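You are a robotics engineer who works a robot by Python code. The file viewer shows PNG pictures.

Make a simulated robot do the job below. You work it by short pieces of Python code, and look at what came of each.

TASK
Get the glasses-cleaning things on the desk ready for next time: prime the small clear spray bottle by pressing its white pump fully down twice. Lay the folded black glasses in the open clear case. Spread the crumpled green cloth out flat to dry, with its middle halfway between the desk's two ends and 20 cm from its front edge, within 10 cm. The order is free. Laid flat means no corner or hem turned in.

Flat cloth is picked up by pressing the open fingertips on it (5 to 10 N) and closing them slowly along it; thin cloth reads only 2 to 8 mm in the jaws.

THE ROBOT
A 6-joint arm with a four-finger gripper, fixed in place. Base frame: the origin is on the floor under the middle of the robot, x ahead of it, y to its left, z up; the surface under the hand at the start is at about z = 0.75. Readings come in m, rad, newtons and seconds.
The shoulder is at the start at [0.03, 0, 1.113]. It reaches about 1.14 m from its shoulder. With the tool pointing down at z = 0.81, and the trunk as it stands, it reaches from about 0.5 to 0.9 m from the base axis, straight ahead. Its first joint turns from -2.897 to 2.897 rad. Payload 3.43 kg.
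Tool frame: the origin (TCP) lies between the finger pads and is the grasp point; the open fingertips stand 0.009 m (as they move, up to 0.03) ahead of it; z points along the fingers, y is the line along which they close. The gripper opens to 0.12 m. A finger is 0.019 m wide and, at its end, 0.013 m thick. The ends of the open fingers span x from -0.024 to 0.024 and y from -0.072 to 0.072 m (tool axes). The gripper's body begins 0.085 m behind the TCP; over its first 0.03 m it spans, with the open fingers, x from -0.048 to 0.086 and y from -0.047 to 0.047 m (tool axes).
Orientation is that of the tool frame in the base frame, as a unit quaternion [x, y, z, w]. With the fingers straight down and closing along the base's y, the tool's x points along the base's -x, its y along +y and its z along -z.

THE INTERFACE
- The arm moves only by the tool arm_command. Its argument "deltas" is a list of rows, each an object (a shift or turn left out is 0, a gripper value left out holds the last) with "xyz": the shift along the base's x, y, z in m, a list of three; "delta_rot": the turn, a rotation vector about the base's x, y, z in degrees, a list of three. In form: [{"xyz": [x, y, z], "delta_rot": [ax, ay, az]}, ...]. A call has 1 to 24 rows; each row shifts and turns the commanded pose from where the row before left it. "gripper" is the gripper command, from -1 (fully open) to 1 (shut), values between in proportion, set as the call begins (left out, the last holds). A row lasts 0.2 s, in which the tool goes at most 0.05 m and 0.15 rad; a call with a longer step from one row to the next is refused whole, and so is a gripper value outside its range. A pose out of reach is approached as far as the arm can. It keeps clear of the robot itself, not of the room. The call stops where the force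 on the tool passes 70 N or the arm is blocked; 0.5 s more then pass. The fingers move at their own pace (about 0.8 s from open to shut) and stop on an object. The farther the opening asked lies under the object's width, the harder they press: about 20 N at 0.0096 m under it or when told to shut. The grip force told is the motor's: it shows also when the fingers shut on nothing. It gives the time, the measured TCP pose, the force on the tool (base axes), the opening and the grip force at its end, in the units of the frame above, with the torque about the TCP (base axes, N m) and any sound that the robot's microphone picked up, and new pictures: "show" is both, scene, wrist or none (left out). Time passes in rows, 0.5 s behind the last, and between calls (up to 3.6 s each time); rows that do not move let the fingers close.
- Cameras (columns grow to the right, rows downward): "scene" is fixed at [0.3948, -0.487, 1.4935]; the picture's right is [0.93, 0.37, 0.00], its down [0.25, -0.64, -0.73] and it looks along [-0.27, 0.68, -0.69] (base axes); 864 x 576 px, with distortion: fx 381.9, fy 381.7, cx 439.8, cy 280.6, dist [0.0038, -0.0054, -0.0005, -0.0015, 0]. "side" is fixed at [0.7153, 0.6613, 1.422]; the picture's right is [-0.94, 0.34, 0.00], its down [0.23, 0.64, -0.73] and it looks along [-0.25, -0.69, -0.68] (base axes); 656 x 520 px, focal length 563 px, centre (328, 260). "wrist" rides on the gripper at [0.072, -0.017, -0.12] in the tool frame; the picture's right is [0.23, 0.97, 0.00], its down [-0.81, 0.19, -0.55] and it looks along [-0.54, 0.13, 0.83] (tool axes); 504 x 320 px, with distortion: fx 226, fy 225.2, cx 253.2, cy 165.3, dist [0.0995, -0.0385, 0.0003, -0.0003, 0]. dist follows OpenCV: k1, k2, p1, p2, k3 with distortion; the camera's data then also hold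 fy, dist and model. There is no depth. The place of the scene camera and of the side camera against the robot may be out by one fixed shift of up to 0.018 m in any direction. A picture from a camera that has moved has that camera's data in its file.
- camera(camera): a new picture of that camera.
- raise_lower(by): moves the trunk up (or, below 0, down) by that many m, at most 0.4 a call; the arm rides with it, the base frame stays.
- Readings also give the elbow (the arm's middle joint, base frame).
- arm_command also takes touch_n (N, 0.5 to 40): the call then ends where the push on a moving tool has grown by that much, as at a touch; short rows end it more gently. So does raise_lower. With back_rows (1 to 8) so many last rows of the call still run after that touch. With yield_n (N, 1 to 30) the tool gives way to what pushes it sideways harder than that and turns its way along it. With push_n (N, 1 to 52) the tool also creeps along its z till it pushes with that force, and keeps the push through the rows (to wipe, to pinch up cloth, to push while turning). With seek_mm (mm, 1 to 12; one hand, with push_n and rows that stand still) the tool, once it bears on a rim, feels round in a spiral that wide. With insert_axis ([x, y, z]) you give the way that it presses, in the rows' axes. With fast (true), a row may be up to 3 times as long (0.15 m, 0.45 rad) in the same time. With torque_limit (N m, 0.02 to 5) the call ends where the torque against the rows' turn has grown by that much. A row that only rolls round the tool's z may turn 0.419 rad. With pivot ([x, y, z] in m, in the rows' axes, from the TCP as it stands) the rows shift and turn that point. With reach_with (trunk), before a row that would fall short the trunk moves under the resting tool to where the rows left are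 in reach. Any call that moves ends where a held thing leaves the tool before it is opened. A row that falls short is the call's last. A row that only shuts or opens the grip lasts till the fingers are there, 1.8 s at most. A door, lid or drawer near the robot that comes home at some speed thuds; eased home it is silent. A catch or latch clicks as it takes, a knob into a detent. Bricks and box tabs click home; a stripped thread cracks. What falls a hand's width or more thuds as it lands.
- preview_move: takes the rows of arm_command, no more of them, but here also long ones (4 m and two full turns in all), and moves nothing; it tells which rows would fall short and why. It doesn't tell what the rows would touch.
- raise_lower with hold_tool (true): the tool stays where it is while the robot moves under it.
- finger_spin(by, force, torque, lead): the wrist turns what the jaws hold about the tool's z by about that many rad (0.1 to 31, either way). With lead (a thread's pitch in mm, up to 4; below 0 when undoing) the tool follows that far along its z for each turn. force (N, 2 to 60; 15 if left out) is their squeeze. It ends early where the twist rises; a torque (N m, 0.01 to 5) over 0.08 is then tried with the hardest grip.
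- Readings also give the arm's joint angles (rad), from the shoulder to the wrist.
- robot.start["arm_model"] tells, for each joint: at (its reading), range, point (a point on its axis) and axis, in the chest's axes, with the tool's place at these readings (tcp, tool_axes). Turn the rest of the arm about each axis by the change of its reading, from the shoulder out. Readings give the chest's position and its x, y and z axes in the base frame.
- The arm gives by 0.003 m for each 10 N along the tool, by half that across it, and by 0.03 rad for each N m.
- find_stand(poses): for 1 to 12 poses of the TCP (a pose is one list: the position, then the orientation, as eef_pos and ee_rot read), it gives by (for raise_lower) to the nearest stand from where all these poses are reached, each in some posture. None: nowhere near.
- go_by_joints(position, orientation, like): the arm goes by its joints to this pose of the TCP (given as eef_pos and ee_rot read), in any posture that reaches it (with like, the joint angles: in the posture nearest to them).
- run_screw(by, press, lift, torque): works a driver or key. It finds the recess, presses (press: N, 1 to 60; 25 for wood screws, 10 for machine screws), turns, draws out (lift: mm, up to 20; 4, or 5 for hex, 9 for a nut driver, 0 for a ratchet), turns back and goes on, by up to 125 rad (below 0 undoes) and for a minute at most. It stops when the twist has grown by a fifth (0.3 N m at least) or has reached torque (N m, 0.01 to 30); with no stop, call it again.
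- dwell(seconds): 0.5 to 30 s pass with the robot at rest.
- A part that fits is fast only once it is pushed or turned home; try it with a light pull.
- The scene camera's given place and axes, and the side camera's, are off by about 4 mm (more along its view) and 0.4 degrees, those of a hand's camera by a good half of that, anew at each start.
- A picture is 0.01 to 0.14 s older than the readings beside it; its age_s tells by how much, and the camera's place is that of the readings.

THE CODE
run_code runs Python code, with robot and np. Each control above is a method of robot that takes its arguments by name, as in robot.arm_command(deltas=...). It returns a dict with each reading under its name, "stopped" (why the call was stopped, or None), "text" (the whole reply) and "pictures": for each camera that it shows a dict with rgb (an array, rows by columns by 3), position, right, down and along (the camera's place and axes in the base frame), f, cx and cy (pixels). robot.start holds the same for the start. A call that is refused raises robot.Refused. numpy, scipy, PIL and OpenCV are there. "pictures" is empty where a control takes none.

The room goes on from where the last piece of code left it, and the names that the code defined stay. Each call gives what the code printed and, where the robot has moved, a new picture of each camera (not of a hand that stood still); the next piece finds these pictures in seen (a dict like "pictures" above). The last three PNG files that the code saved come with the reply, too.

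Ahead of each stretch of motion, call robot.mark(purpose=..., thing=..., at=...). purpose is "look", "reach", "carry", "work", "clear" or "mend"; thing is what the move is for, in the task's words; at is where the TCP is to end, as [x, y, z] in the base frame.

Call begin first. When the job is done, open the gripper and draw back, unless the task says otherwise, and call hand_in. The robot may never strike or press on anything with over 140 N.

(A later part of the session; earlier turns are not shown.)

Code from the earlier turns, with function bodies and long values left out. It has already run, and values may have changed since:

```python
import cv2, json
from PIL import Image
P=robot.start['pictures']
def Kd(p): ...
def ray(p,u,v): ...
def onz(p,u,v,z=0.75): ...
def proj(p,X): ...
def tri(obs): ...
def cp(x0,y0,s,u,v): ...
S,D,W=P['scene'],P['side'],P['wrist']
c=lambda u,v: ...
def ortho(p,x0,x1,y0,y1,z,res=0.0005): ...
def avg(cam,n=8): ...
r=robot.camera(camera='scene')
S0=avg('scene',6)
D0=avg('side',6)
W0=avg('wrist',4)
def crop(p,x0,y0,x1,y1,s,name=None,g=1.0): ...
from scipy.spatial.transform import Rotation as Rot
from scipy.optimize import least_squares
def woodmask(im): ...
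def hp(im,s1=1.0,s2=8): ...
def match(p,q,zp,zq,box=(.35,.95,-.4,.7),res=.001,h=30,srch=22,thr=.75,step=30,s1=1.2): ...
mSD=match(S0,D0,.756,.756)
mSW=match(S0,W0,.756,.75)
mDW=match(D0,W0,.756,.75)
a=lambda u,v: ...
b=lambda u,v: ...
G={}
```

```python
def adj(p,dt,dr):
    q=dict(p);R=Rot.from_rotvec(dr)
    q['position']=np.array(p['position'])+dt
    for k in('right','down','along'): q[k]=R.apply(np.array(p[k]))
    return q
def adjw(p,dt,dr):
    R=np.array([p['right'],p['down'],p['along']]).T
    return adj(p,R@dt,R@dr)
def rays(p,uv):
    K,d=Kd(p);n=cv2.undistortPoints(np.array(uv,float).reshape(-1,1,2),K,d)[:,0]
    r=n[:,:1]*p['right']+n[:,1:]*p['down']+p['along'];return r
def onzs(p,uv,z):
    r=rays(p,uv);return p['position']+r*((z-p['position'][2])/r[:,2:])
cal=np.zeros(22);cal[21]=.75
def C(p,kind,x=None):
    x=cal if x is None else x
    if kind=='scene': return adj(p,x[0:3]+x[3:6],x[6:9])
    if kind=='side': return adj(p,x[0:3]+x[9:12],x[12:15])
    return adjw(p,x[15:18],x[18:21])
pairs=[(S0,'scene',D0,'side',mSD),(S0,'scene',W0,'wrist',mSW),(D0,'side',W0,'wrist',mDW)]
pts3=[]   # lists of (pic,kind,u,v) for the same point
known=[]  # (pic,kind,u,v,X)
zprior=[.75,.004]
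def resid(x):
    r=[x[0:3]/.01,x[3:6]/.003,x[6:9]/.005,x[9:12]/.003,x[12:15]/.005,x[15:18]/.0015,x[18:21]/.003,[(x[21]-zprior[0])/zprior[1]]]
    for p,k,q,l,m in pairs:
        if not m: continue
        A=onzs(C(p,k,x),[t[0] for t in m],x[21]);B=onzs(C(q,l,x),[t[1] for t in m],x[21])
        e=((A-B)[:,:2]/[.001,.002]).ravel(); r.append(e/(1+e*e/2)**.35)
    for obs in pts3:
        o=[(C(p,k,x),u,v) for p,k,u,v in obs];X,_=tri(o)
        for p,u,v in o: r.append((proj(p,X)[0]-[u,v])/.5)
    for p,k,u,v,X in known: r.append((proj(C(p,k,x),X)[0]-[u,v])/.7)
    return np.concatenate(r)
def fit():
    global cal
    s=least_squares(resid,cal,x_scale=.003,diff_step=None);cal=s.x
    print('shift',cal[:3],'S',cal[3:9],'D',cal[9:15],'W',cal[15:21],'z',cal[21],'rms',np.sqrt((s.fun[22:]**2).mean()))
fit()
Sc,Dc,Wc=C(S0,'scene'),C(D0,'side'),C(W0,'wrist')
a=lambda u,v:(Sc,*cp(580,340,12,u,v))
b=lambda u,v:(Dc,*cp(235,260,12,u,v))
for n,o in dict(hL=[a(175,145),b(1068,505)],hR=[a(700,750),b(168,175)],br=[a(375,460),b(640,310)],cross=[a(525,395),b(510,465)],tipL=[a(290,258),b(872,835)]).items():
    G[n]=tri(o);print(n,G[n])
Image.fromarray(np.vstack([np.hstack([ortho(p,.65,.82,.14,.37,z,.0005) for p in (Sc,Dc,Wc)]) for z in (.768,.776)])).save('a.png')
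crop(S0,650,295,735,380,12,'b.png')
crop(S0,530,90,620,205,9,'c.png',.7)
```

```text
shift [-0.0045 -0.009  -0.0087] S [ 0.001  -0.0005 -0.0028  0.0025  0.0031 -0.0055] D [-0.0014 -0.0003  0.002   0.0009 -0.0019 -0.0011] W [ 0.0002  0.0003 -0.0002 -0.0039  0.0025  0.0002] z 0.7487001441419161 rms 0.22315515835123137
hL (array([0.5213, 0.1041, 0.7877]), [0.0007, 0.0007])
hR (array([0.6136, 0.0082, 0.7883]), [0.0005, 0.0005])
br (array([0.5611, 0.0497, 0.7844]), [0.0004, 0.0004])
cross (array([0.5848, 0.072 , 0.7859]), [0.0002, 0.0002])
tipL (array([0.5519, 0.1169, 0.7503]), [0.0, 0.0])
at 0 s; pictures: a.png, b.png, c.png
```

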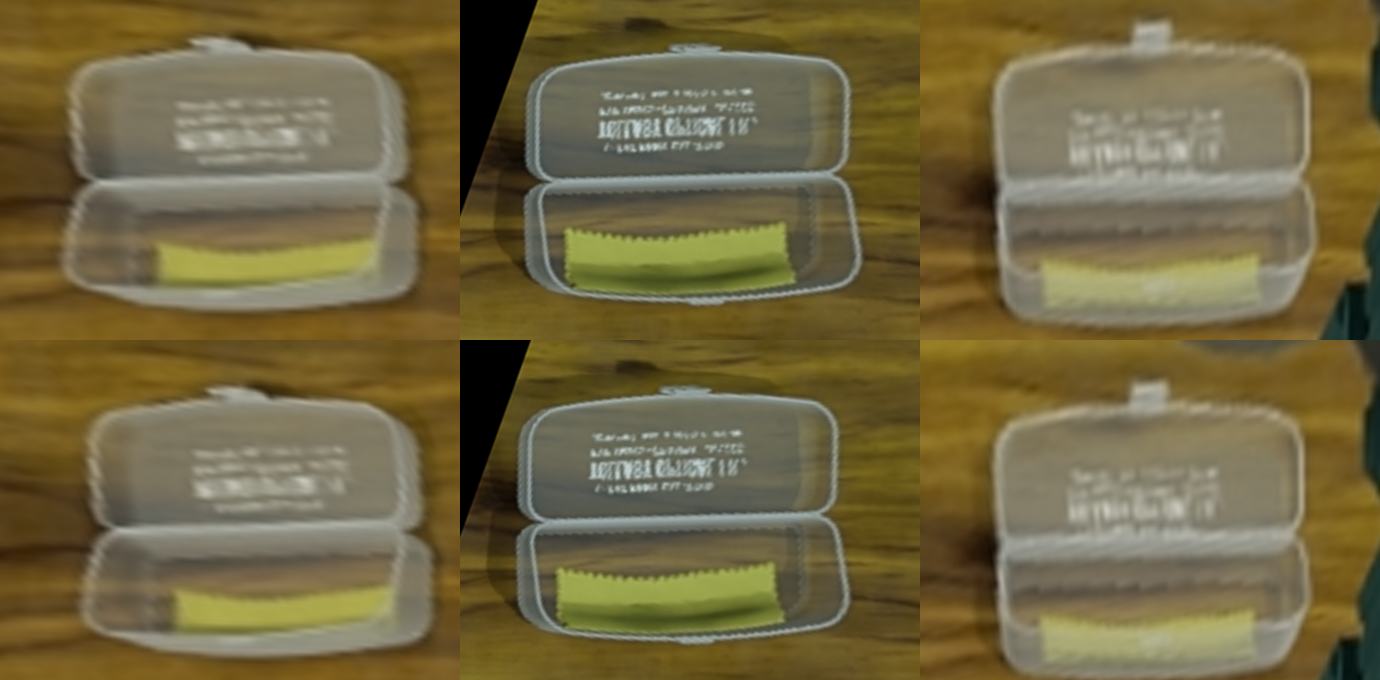

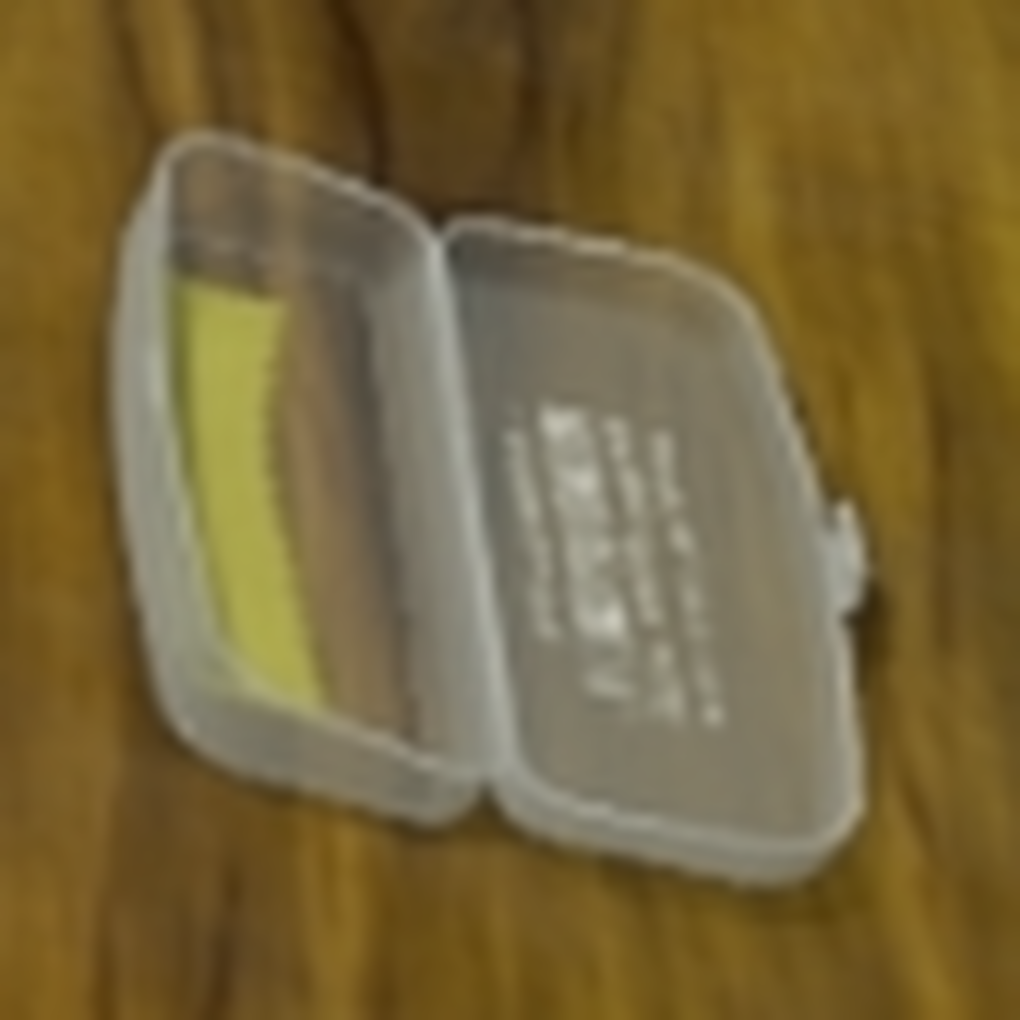

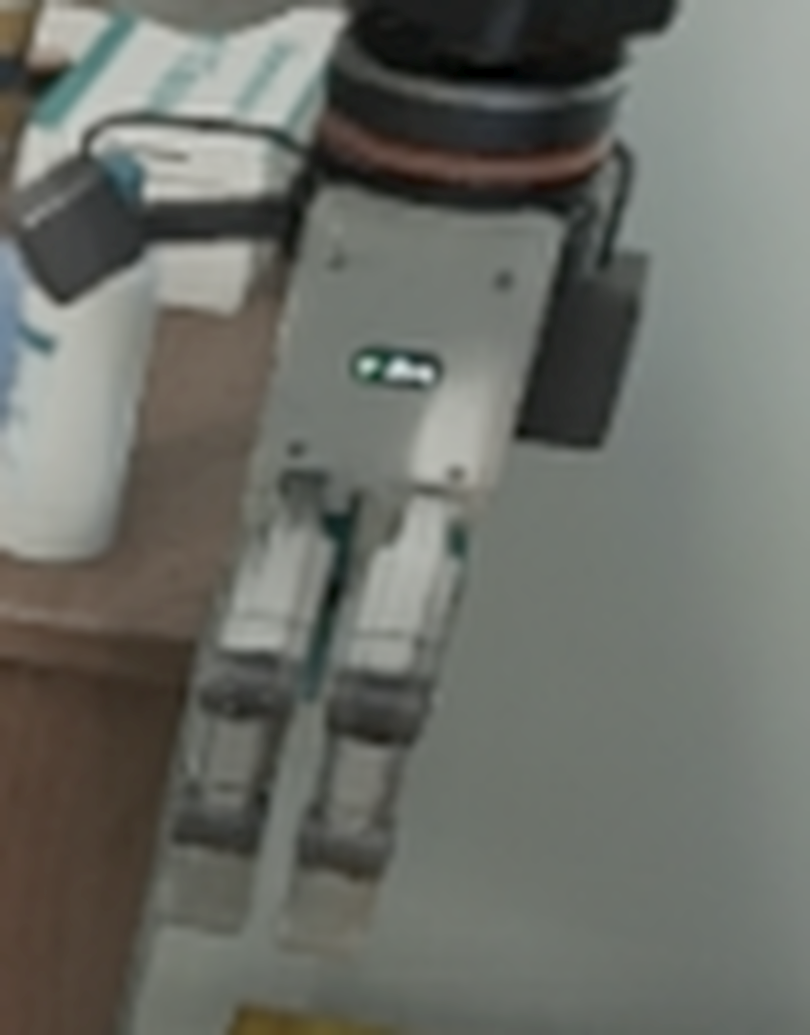

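```python
R0=Rot.from_quat([0,1,0,0])
def yawR(deg): return Rot.from_euler('z',deg,degrees=True)*R0
st=dict(robot.start)
cmdp=np.array(st['eef_pos']);cmdR=Rot.from_quat(st['ee_rot'])
def gv(op): return float(np.clip(1-2*op/.12,-1,1))
def show(r):
    print({k:r[k] for k in('stopped','clock','eef_pos','ee_rot','force','ft_torque','opening','gripper_force') if k in r})
    ex=[l for l in r['text'].split('\n') if not l.startswith(('clock','eef_pos','ee_rot','force:','ft_torque','opening','gripper_force','elbow','trunk','chest'))]
    print('  ',ex)
def rows_for(poses,p0=None,Ra=None):
    p=cmdp if p0 is None else p0;R=cmdR if Ra is None else Ra;rows=[]
    for q,Q in poses:
        rows.append({'xyz':[float(v) for v in np.array(q)-p],'delta_rot':[float(v) for v in (Q*R.inv()).as_rotvec(degrees=True)]});p=np.array(q);R=Q
    return rows
def run(poses,quiet=False,**kw):
    global st,cmdp,cmdR
    st=robot.arm_command(deltas=rows_for(poses),**kw)
    if st['stopped'] or 'push_n' in kw or np.linalg.norm(np.array(st['eef_pos'])-poses[-1][0])>.006:
        cmdp=np.array(st['eef_pos']);cmdR=Rot.from_quat(st['ee_rot'])
    else: cmdp=np.array(poses[-1][0],float);cmdR=poses[-1][1]
    if not quiet: show(st)
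    return st
from scipy.special import comb
def ease(t): return t*t*(3-2*t)
def path(p1,R1=None,via=(),n=None,v=.04,w=.13):
    # Bezier from the commanded pose over control points, eased at both ends
    R1=cmdR if R1 is None else R1
    cp_=np.array([cmdp,*via,p1],float);k=len(cp_)-1
    ts=np.linspace(0,1,400);B=sum(comb(k,i)*((1-ts)**(k-i)*ts**i)[:,None]*cp_[i] for i in range(k+1))
    L=np.r_[0,np.cumsum(np.linalg.norm(np.diff(B,axis=0),axis=1))]+ts*1e-9
    rv=(R1*cmdR.inv()).as_rotvec()
    if n is None: n=int(max(2,np.ceil(1.5*L[-1]/v),np.ceil(1.5*np.linalg.norm(rv)/w)))
    out=[]
    for i in range(1,n+1):
        s=ease(i/n);out.append((np.array([np.interp(s*L[-1],L,B[:,j]) for j in range(3)]),Rot.from_rotvec(rv*s)*cmdR))
    return out
ax=G['hL'][0]-G['hR'][0];gy=np.degrees(np.arctan2(ax[1],ax[0]))-180;print(gy)
gc=(G['br'][0]+G['cross'][0])/2+np.array([.001,.001,0]);print(gc)
tgt=[gc[0],gc[1],.865]
pp=path(tgt,yawR(gy),via=[[gc[0]-.02,gc[1]+.03,.98]])
print(robot.preview_move(deltas=rows_for(pp))['text'])
```

```text
-46.10099442536409
[0.5739 0.0618 0.7851]
every row is in reach
at 0 s; pictures: scene, wrist, side
```

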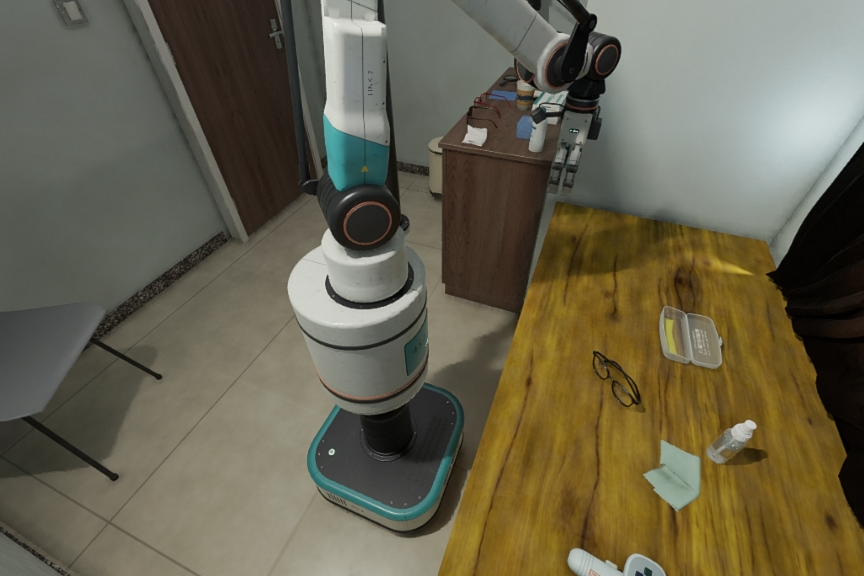

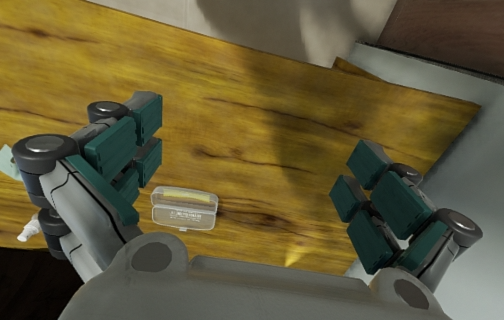

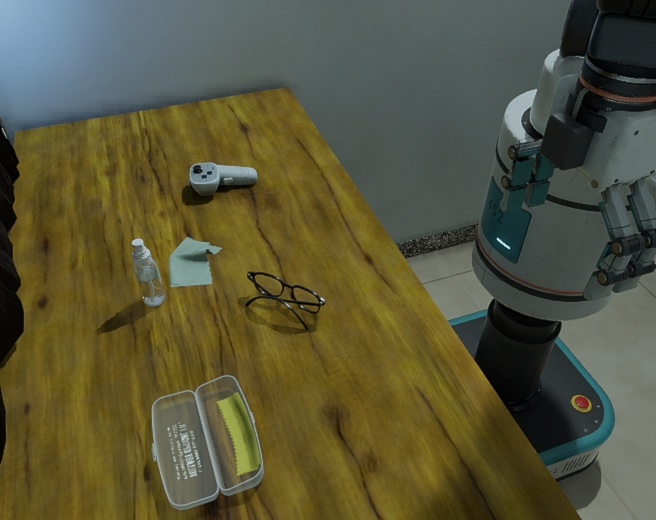

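```python
robot.mark(purpose='reach',thing='folded black glasses',at=[float(gc[0]),float(gc[1]),.80])
run(pp,gripper=gv(.068))
W1=avg('wrist',4);S1=avg('scene',3);D1=avg('side',3)
crop(W1,0,0,504,320,3,'a.png')
Image.fromarray(np.hstack([crop(S1,570,270,690,420,6,g=.8),crop(D1,225,180,345,330,6,g=.8)])).save('b.png')
```

```text
{'stopped': None, 'clock': 4.2, 'eef_pos': [0.5727, 0.0619, 0.8662], 'ee_rot': [0.39, 0.921, 0.0, -0.001], 'force': [-0.2, -0.4, 0.1], 'ft_torque': [-0.02, -0.05, 0.03], 'opening': 0.0678, 'gripper_force': 0.1}
   ['joint angles: [-0.112, 0.649, 0.0, 2.618, 0.002, 1.569, 0.916]', "joints allow a turn about the tool's z of: [2.094, -3.84]"]
at 4 s; pictures: scene, wrist, side, a.png, b.png
```

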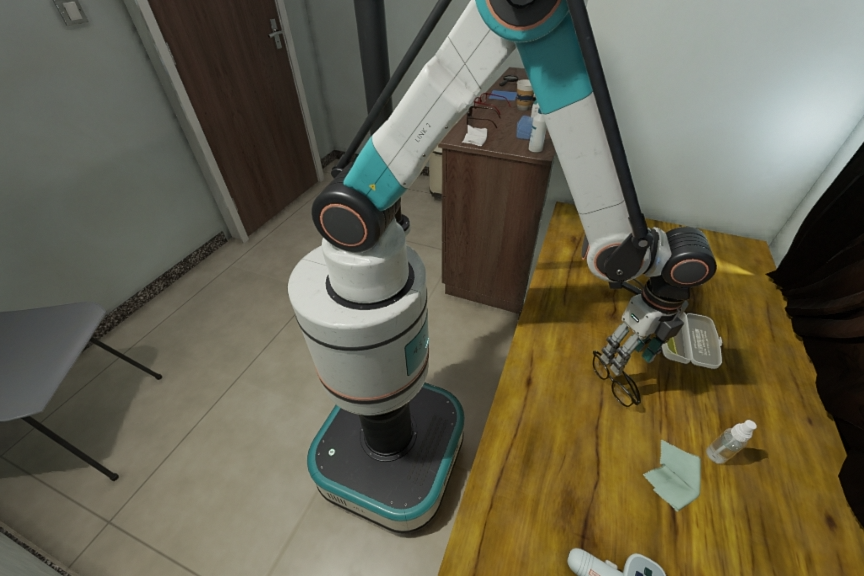

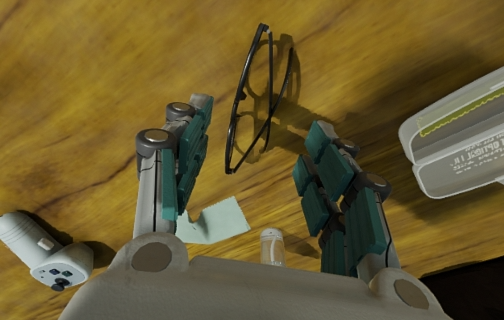

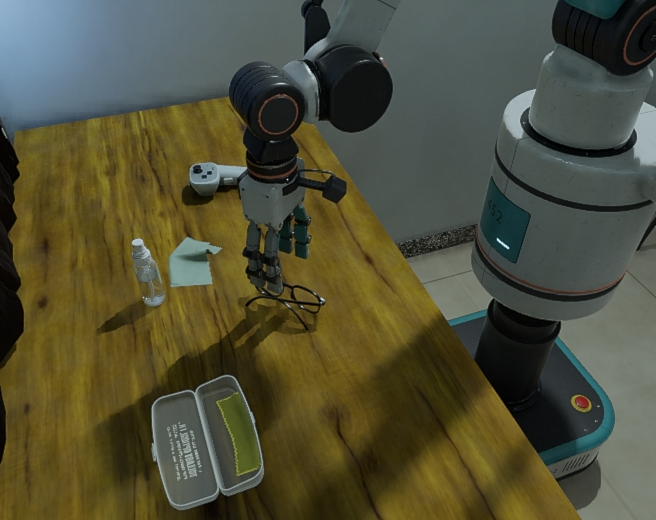

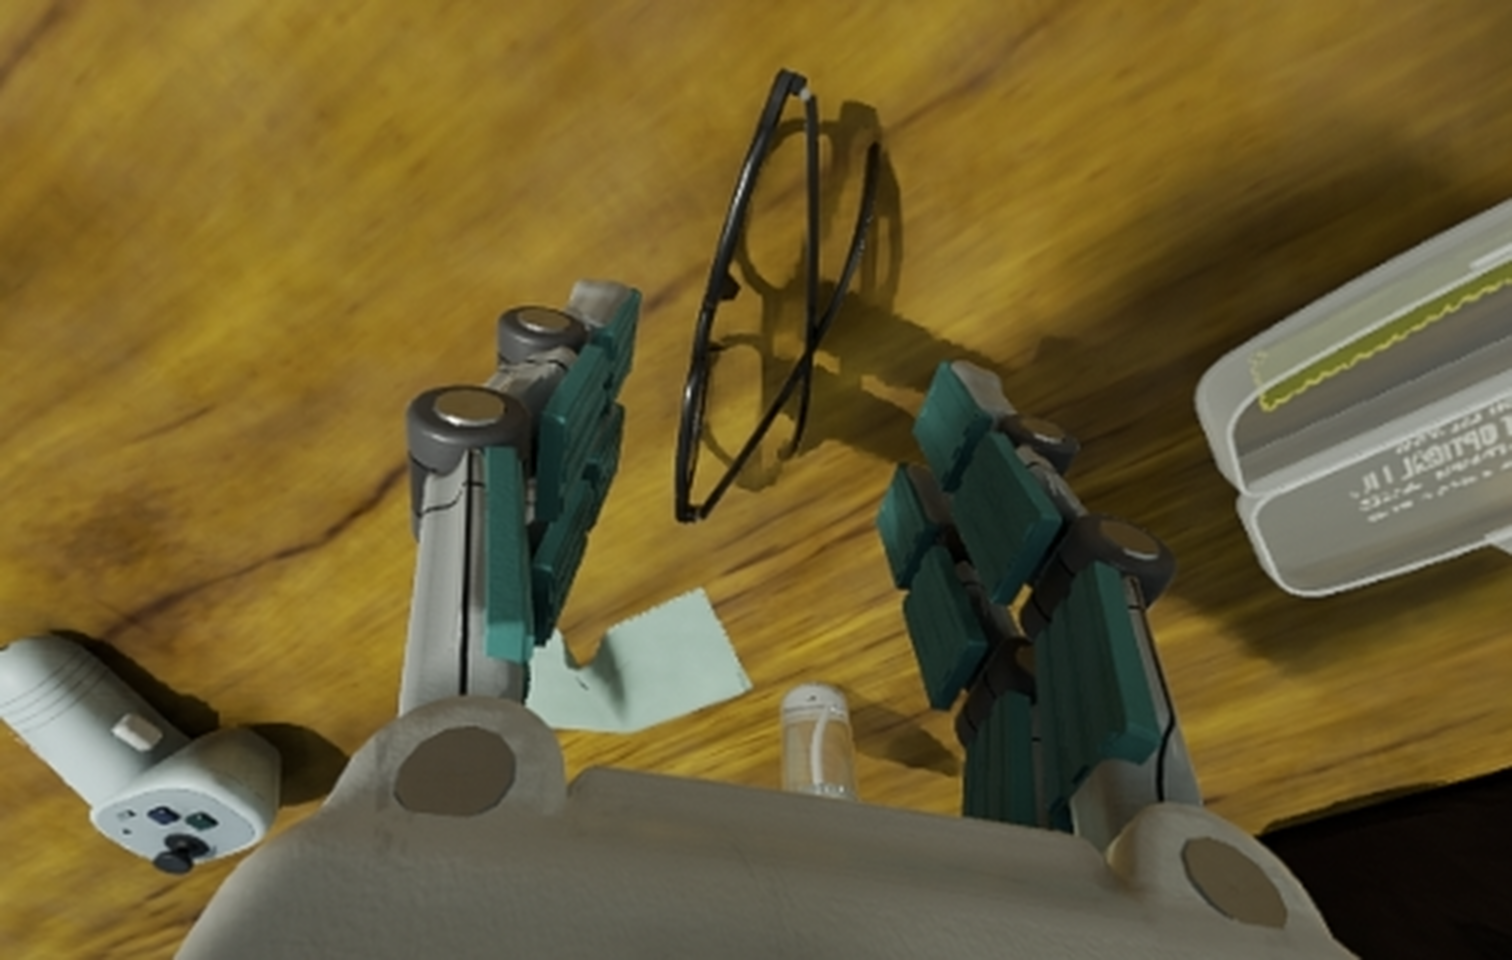

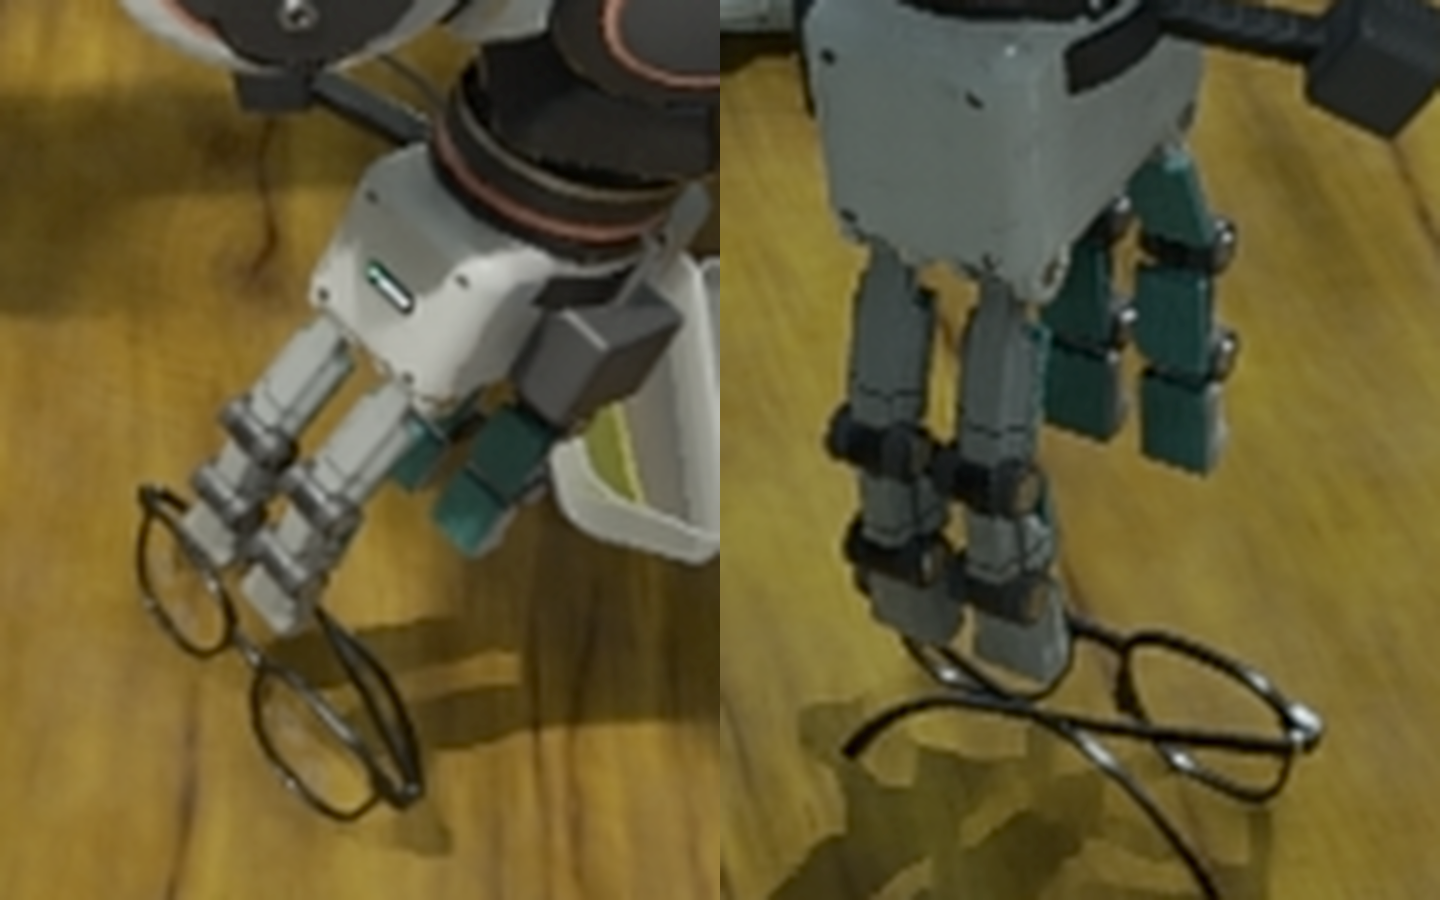

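```python
def addpairs(Wp,refs,box=(.36,.9,-.3,.4),**kw):
    for q,k in refs:
        m=match(C(q,k),C(Wp,'wrist'),cal[21],cal[21],box=box,srch=8,h=24,step=24,**kw)
        if m:
            d=np.array([x[3] for x in m]);print(k,len(m),np.median(d,0),d.std(0))
            pairs.append((q,k,Wp,'wrist',m))
addpairs(W1,[(S1,'scene'),(D1,'side')])
fit()
Sc,Dc=C(S0,'scene'),C(D0,'side');Wc=C(W1,'wrist')
w=lambda u,v:(Wc,*cp(0,0,3,u,v))
def tool(X,s=None):
    s=st if s is None else s
    return Rot.from_quat(s['ee_rot']).inv().apply(np.array(X)-s['eef_pos'])
for n,o in dict(hL=[a(175,145),b(1068,505),w(795,80)],hR=[a(700,750),b(168,175),w(690,517)],br=[a(375,460),b(640,310),w(704,325)],cross=[a(525,395),b(510,465),w(810,348)],tipL=[a(290,258),b(872,835),w(875,146)],tipR=[b(135,548),w(792,452)]).items():
    G[n]=tri(o);print(n,G[n],tool(G[n][0]))
def wtool(u,v,axis,val,Wp=None,s=None):
    s=st if s is None else s
    o,r=ray(Wc if Wp is None else Wp,u,v);o=tool(o,s);r=Rot.from_quat(s['ee_rot']).inv().apply(r)
    return o+r*(val-o[axis])/r[axis]
print('tip L',wtool(*cp(0,0,3,641,290),0,.024),'tip R',wtool(*cp(0,0,3,943,361),0,.024),wtool(*cp(0,0,3,943,361),1,.034),wtool(*cp(0,0,3,876,520),1,.034),wtool(*cp(0,0,3,912,430),1,.034),wtool(*cp(0,0,3,898,464),1,.034))
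print('open',wtool(*cp(0,0,3,1080,420),1,.06,C(W0,'wrist'),robot.start),wtool(*cp(0,0,3,487,287),1,-.06,C(W0,'wrist'),robot.start))
Image.fromarray(np.vstack([np.hstack([ortho(p,.65,.82,.14,.37,z,.0005) for p in (Sc,Dc,Wc)]) for z in (.768,.774)])).save('a.png')
```

```text
scene 33 [ 0.0004 -0.0017  0.    ] [0.0003 0.0008 0.    ]
side 13 [ 0.001  -0.0014  0.    ] [0.0002 0.0017 0.    ]
shift [-0.0059 -0.0103 -0.0083] S [ 0.0006 -0.0003 -0.0027  0.0024  0.0031 -0.0061] D [-0.0011 -0.0006  0.002   0.001  -0.0019 -0.0017] W [-0.0005 -0.0011 -0.0011 -0.0046  0.0017  0.0004] z 0.749134101292576 rms 0.23866781635885792
hL (array([0.5204, 0.1036, 0.7883]), [0.0009, 0.0011, 0.0011]) [ 0.0662 -0.0085  0.0781]
hR (array([0.6122, 0.0065, 0.789 ]), [0.0003, 0.0006, 0.0004]) [-0.0674 -0.0101  0.0771]
br (array([0.5596, 0.0489, 0.7845]), [0.0007, 0.0006, 0.0008]) [-0.0004 -0.0184  0.0817]
cross (array([0.5832, 0.0718, 0.7859]), [0.0009, 0.0011, 0.0017]) [-0.0004  0.0144  0.0803]
tipL (array([0.5507, 0.1161, 0.7508]), [0.0005, 0.0004, 0.0007]) [0.054  0.022  0.1155]
tipR (array([0.6271, 0.0409, 0.7556]), [0.0009, 0.0009]) [-0.0531  0.0246  0.1104]
tip L [ 0.024  -0.0327  0.0293] tip R [0.024  0.0367 0.028 ] [0.0264 0.034  0.0208] [-0.0181  0.034   0.0217] [0.0083 0.034  0.0222] [-0.0013  0.034   0.0223]
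open [0.0245 0.06   0.0057] [ 0.0215 -0.06    0.013 ]
at 4 s; pictures: a.png
```

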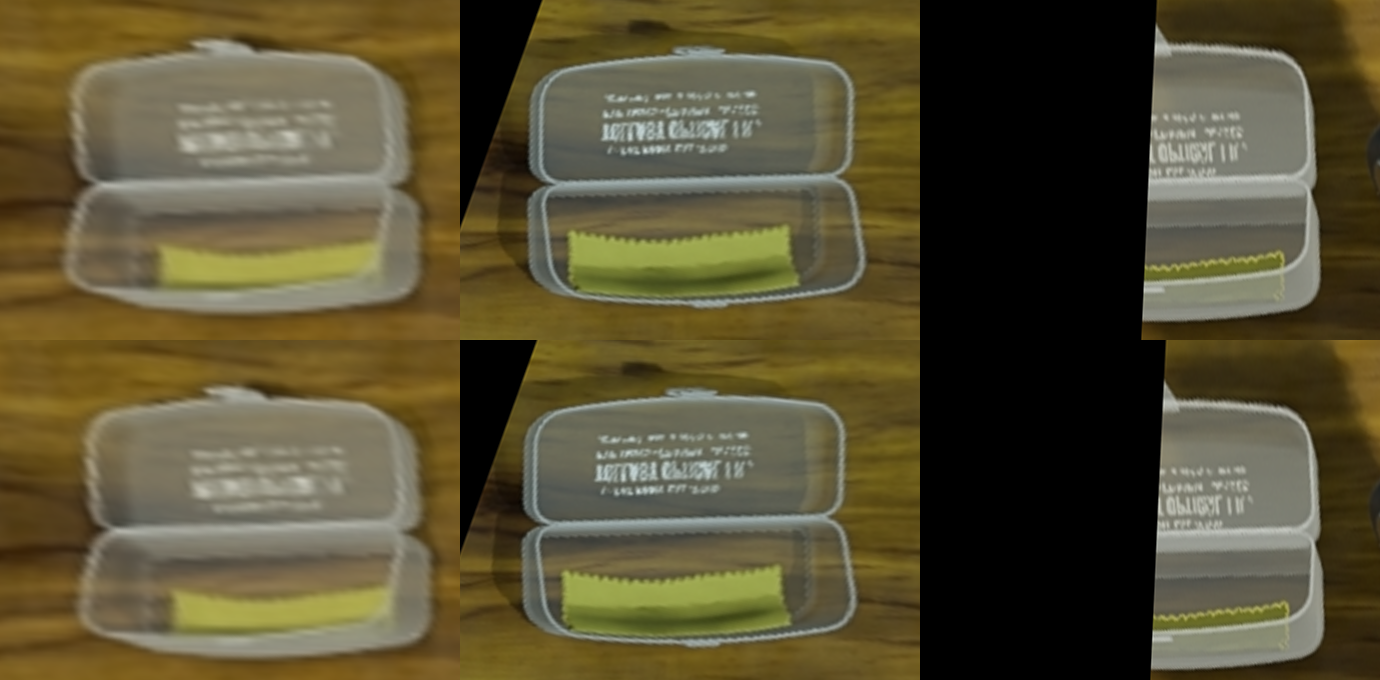

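```python
def world(t,s=None):
    s=st if s is None else s
    return Rot.from_quat(s['ee_rot']).apply(np.array(t,float))+s['eef_pos']
st1=dict(st)
known[:]=[(W0,'wrist',*cp(0,0,3,1080,420),world([.0235,.0598,.009],robot.start)),(W0,'wrist',*cp(0,0,3,487,287),world([.0235,-.0598,.009],robot.start)),
 (W1,'wrist',*cp(0,0,3,943,361),world([.0235,.0339,.026],st1)),(W1,'wrist',*cp(0,0,3,641,290),world([.0235,-.0339,.026],st1))]
fit()
Sc,Dc=C(S0,'scene'),C(D0,'side');Wc=C(W1,'wrist')
for p,k,u,v,X in known: print(proj(C(p,k),X)[0]-[u,v])
for n,o in dict(hL=[a(175,145),b(1068,505),w(795,80)],hR=[a(700,750),b(168,175),w(690,517)],br=[a(375,460),b(640,310),w(704,325)],cross=[a(525,395),b(510,465),w(810,348)],tipL=[a(290,258),b(872,835),w(875,146)],tipR=[b(135,548),w(792,452)]).items():
    G[n]=tri(o);print(n,G[n],tool(G[n][0]))
ims=[]
for z in (.772,.776,.780):
    row=np.hstack([ortho(p,.66,.74,.165,.255,z,.00025) for p in (Sc,Dc,Wc,C(W0,'wrist'))]).copy()
    for x in(.67,.68,.73): row[int((.74-x)/.00025),::6]=[255,0,0]
    ims.append(row)
Image.fromarray(np.vstack(ims)).save('a.png')
```

```text
shift [-0.0065 -0.0114 -0.0105] S [-0.0002  0.0011 -0.003   0.0029  0.003  -0.0082] D [-0.0004 -0.0021  0.0021  0.0007 -0.0019 -0.0039] W [-0.0021 -0.0012 -0.0001 -0.004   0.0013  0.0023] z 0.7487845978773243 rms 0.2718207925401595
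[ 0.2236 -1.2016]
[ 0.198  -1.2327]
[-0.7186  0.8627]
[-0.5102  1.8635]
hL (array([0.5199, 0.1023, 0.7878]), [0.0008, 0.0011, 0.001]) [ 0.0656 -0.0097  0.0786]
hR (array([0.6113, 0.0053, 0.7885]), [0.0004, 0.0007, 0.0005]) [-0.0676 -0.0116  0.0776]
br (array([0.5589, 0.0477, 0.7841]), [0.0007, 0.0005, 0.0008]) [-0.0008 -0.0198  0.0821]
cross (array([0.5825, 0.0704, 0.7854]), [0.0009, 0.0011, 0.0016]) [-0.0008  0.013   0.0808]
tipL (array([0.5502, 0.1147, 0.7504]), [0.0004, 0.0003, 0.0006]) [0.0534 0.0207 0.1159]
tipR (array([0.6263, 0.0395, 0.755 ]), [0.0009, 0.0009]) [-0.0536  0.023   0.111 ]
at 4 s; pictures: a.png
```

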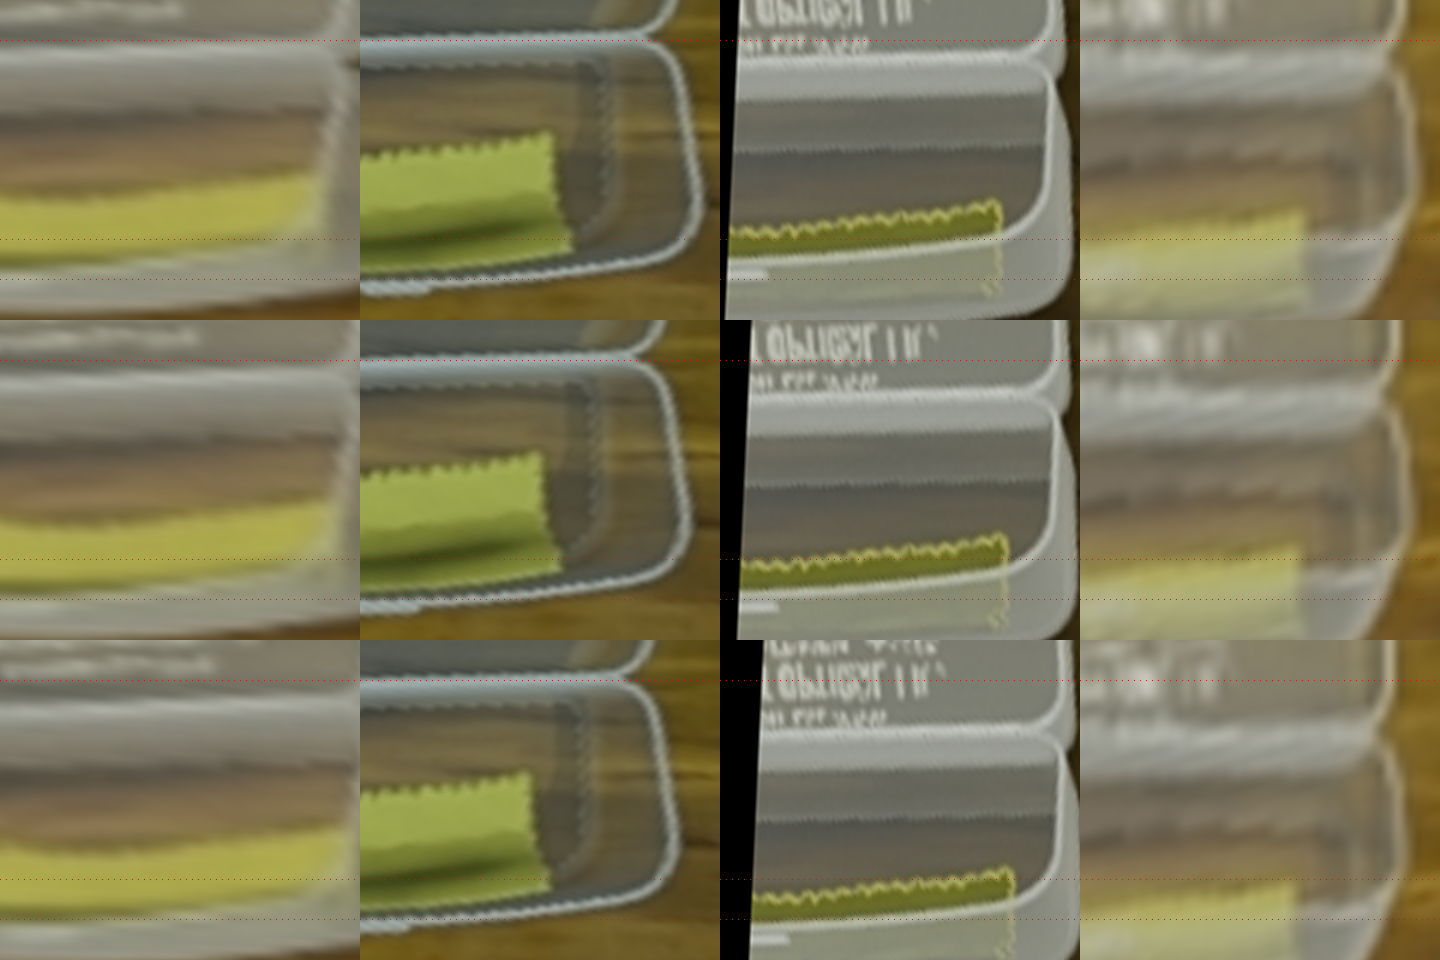

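```python
g=world([-.0008,-.0025,0]);g[2]=.8075;print(g)
robot.mark(purpose='reach',thing='folded black glasses',at=[float(v) for v in g])
run(path(g,n=5))
run([(g,cmdR)],gripper=gv(.034))
W2=avg('wrist',3);S2=avg('scene',2);D2=avg('side',2)
crop(W2,100,0,420,260,4,'a.png',.8)
Image.fromarray(np.hstack([crop(S2,570,300,690,420,6,g=.8),crop(D2,225,220,345,340,6,g=.8)])).save('b.png')
```

```text
[0.5715 0.0596 0.8075]
{'stopped': None, 'clock': 5.8, 'eef_pos': [0.5709, 0.0594, 0.8108], 'ee_rot': [0.39, 0.921, 0.0, -0.002], 'force': [-0.1, -0.8, -0.3], 'ft_torque': [0.01, -0.02, 0.01], 'opening': 0.0678, 'gripper_force': 0.0}
   ['joint angles: [-0.108, 0.777, 0.0, 2.742, 0.002, 1.571, 0.911]', "joints allow a turn about the tool's z of: [2.094, -3.84]"]
{'stopped': None, 'clock': 6.6, 'eef_pos': [0.5704, 0.0573, 0.8109], 'ee_rot': [0.39, 0.921, -0.001, -0.002], 'force': [-0.3, 0.3, 0.0], 'ft_torque': [-0.01, -0.01, 0.05], 'opening': 0.041, 'gripper_force': 13.2}
   ['mean force: [0.11, 0.17, 0.31]', 'joint angles: [-0.106, 0.773, 0.0, 2.74, 0.002, 1.571, 0.911]', "joints allow a turn about the tool's z of: [2.094, -3.84]"]
at 7 s; pictures: scene, wrist, side, a.png, b.png
```

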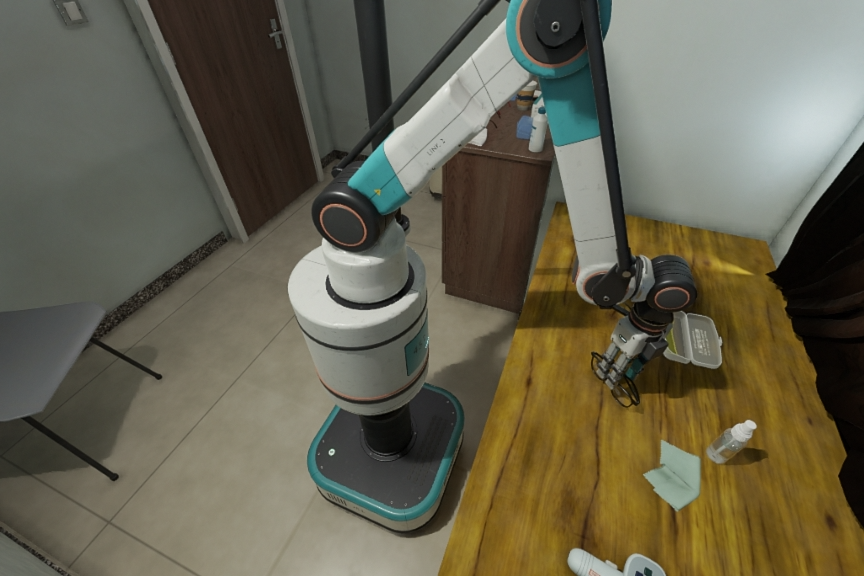

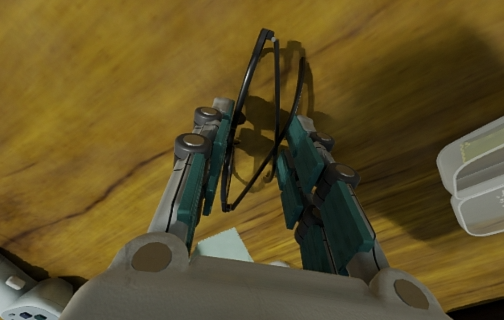

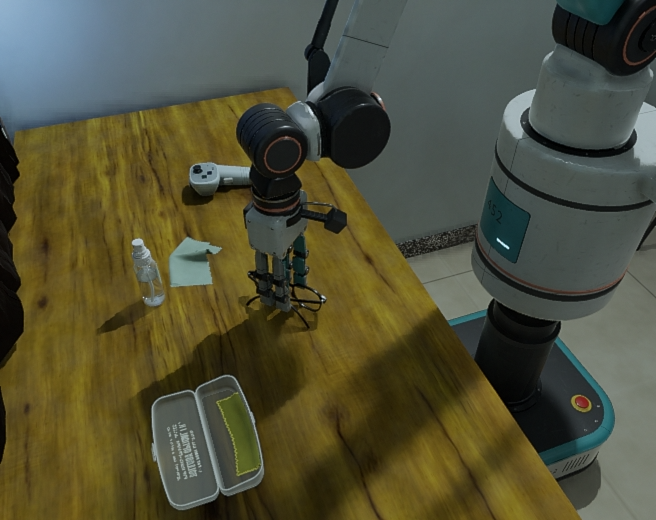

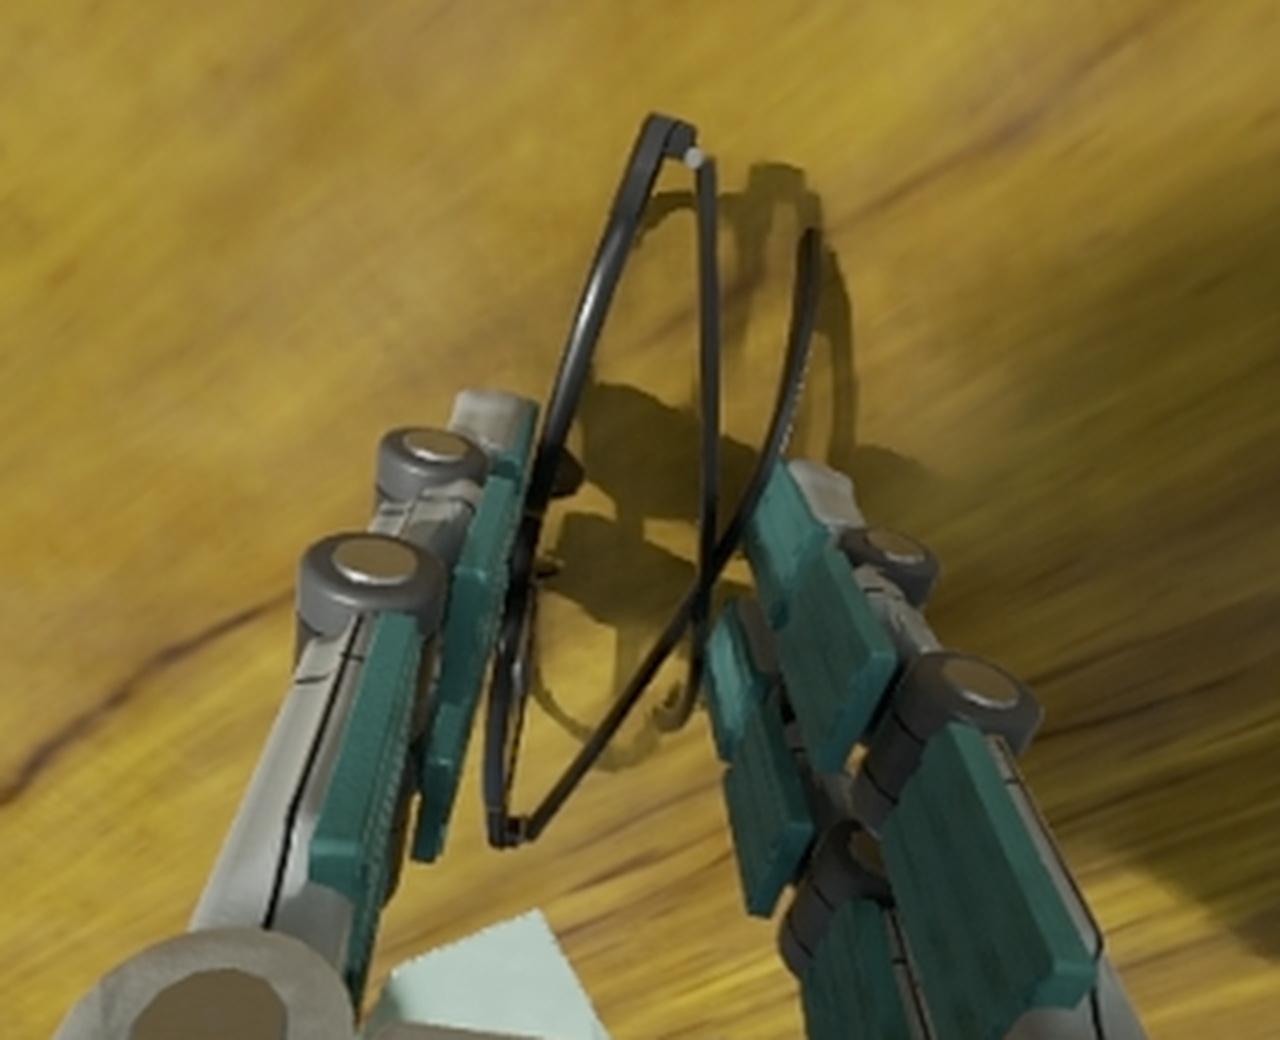

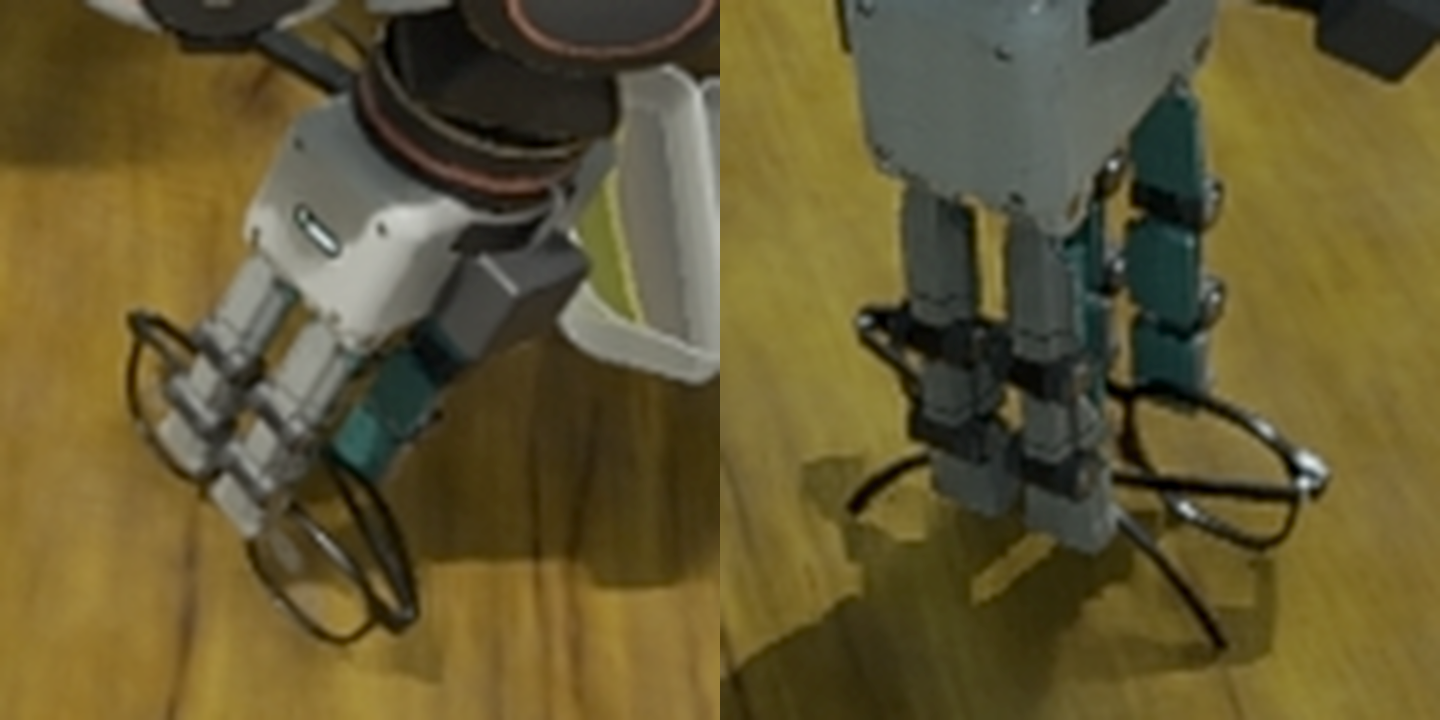

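```python
cy_=-88.8
robot.mark(purpose='carry',thing='folded black glasses',at=[.696,.249,.814])
p0=cmdp.copy()
pp=path([.696,.249,.858],yawR(cy_),via=[p0+[0,0,.10],[.67,.215,.905]],n=16)
run(pp)
W3=avg('wrist',3);S3=avg('scene',2);D3=avg('side',2);st3=dict(st)
crop(W3,0,0,504,320,3,'a.png',.8)
Image.fromarray(np.hstack([crop(S3,635,260,755,380,6,g=.8),crop(D3,140,340,320,520,4,g=.8)])).save('b.png')
```

```text
{'stopped': None, 'clock': 10.3, 'eef_pos': [0.695, 0.249, 0.8587], 'ee_rot': [0.7, 0.714, 0.0, -0.002], 'force': [-0.8, -0.7, 0.6], 'ft_torque': [-0.02, 0.0, 0.02], 'opening': 0.0428, 'gripper_force': 14.5}
   ['joint angles: [-0.356, 0.906, 0.0, 2.33, 0.003, 1.567, 1.908]', "joints allow a turn about the tool's z of: [1.047, -4.887]"]
at 10 s; pictures: scene, wrist, side, a.png, b.png
```

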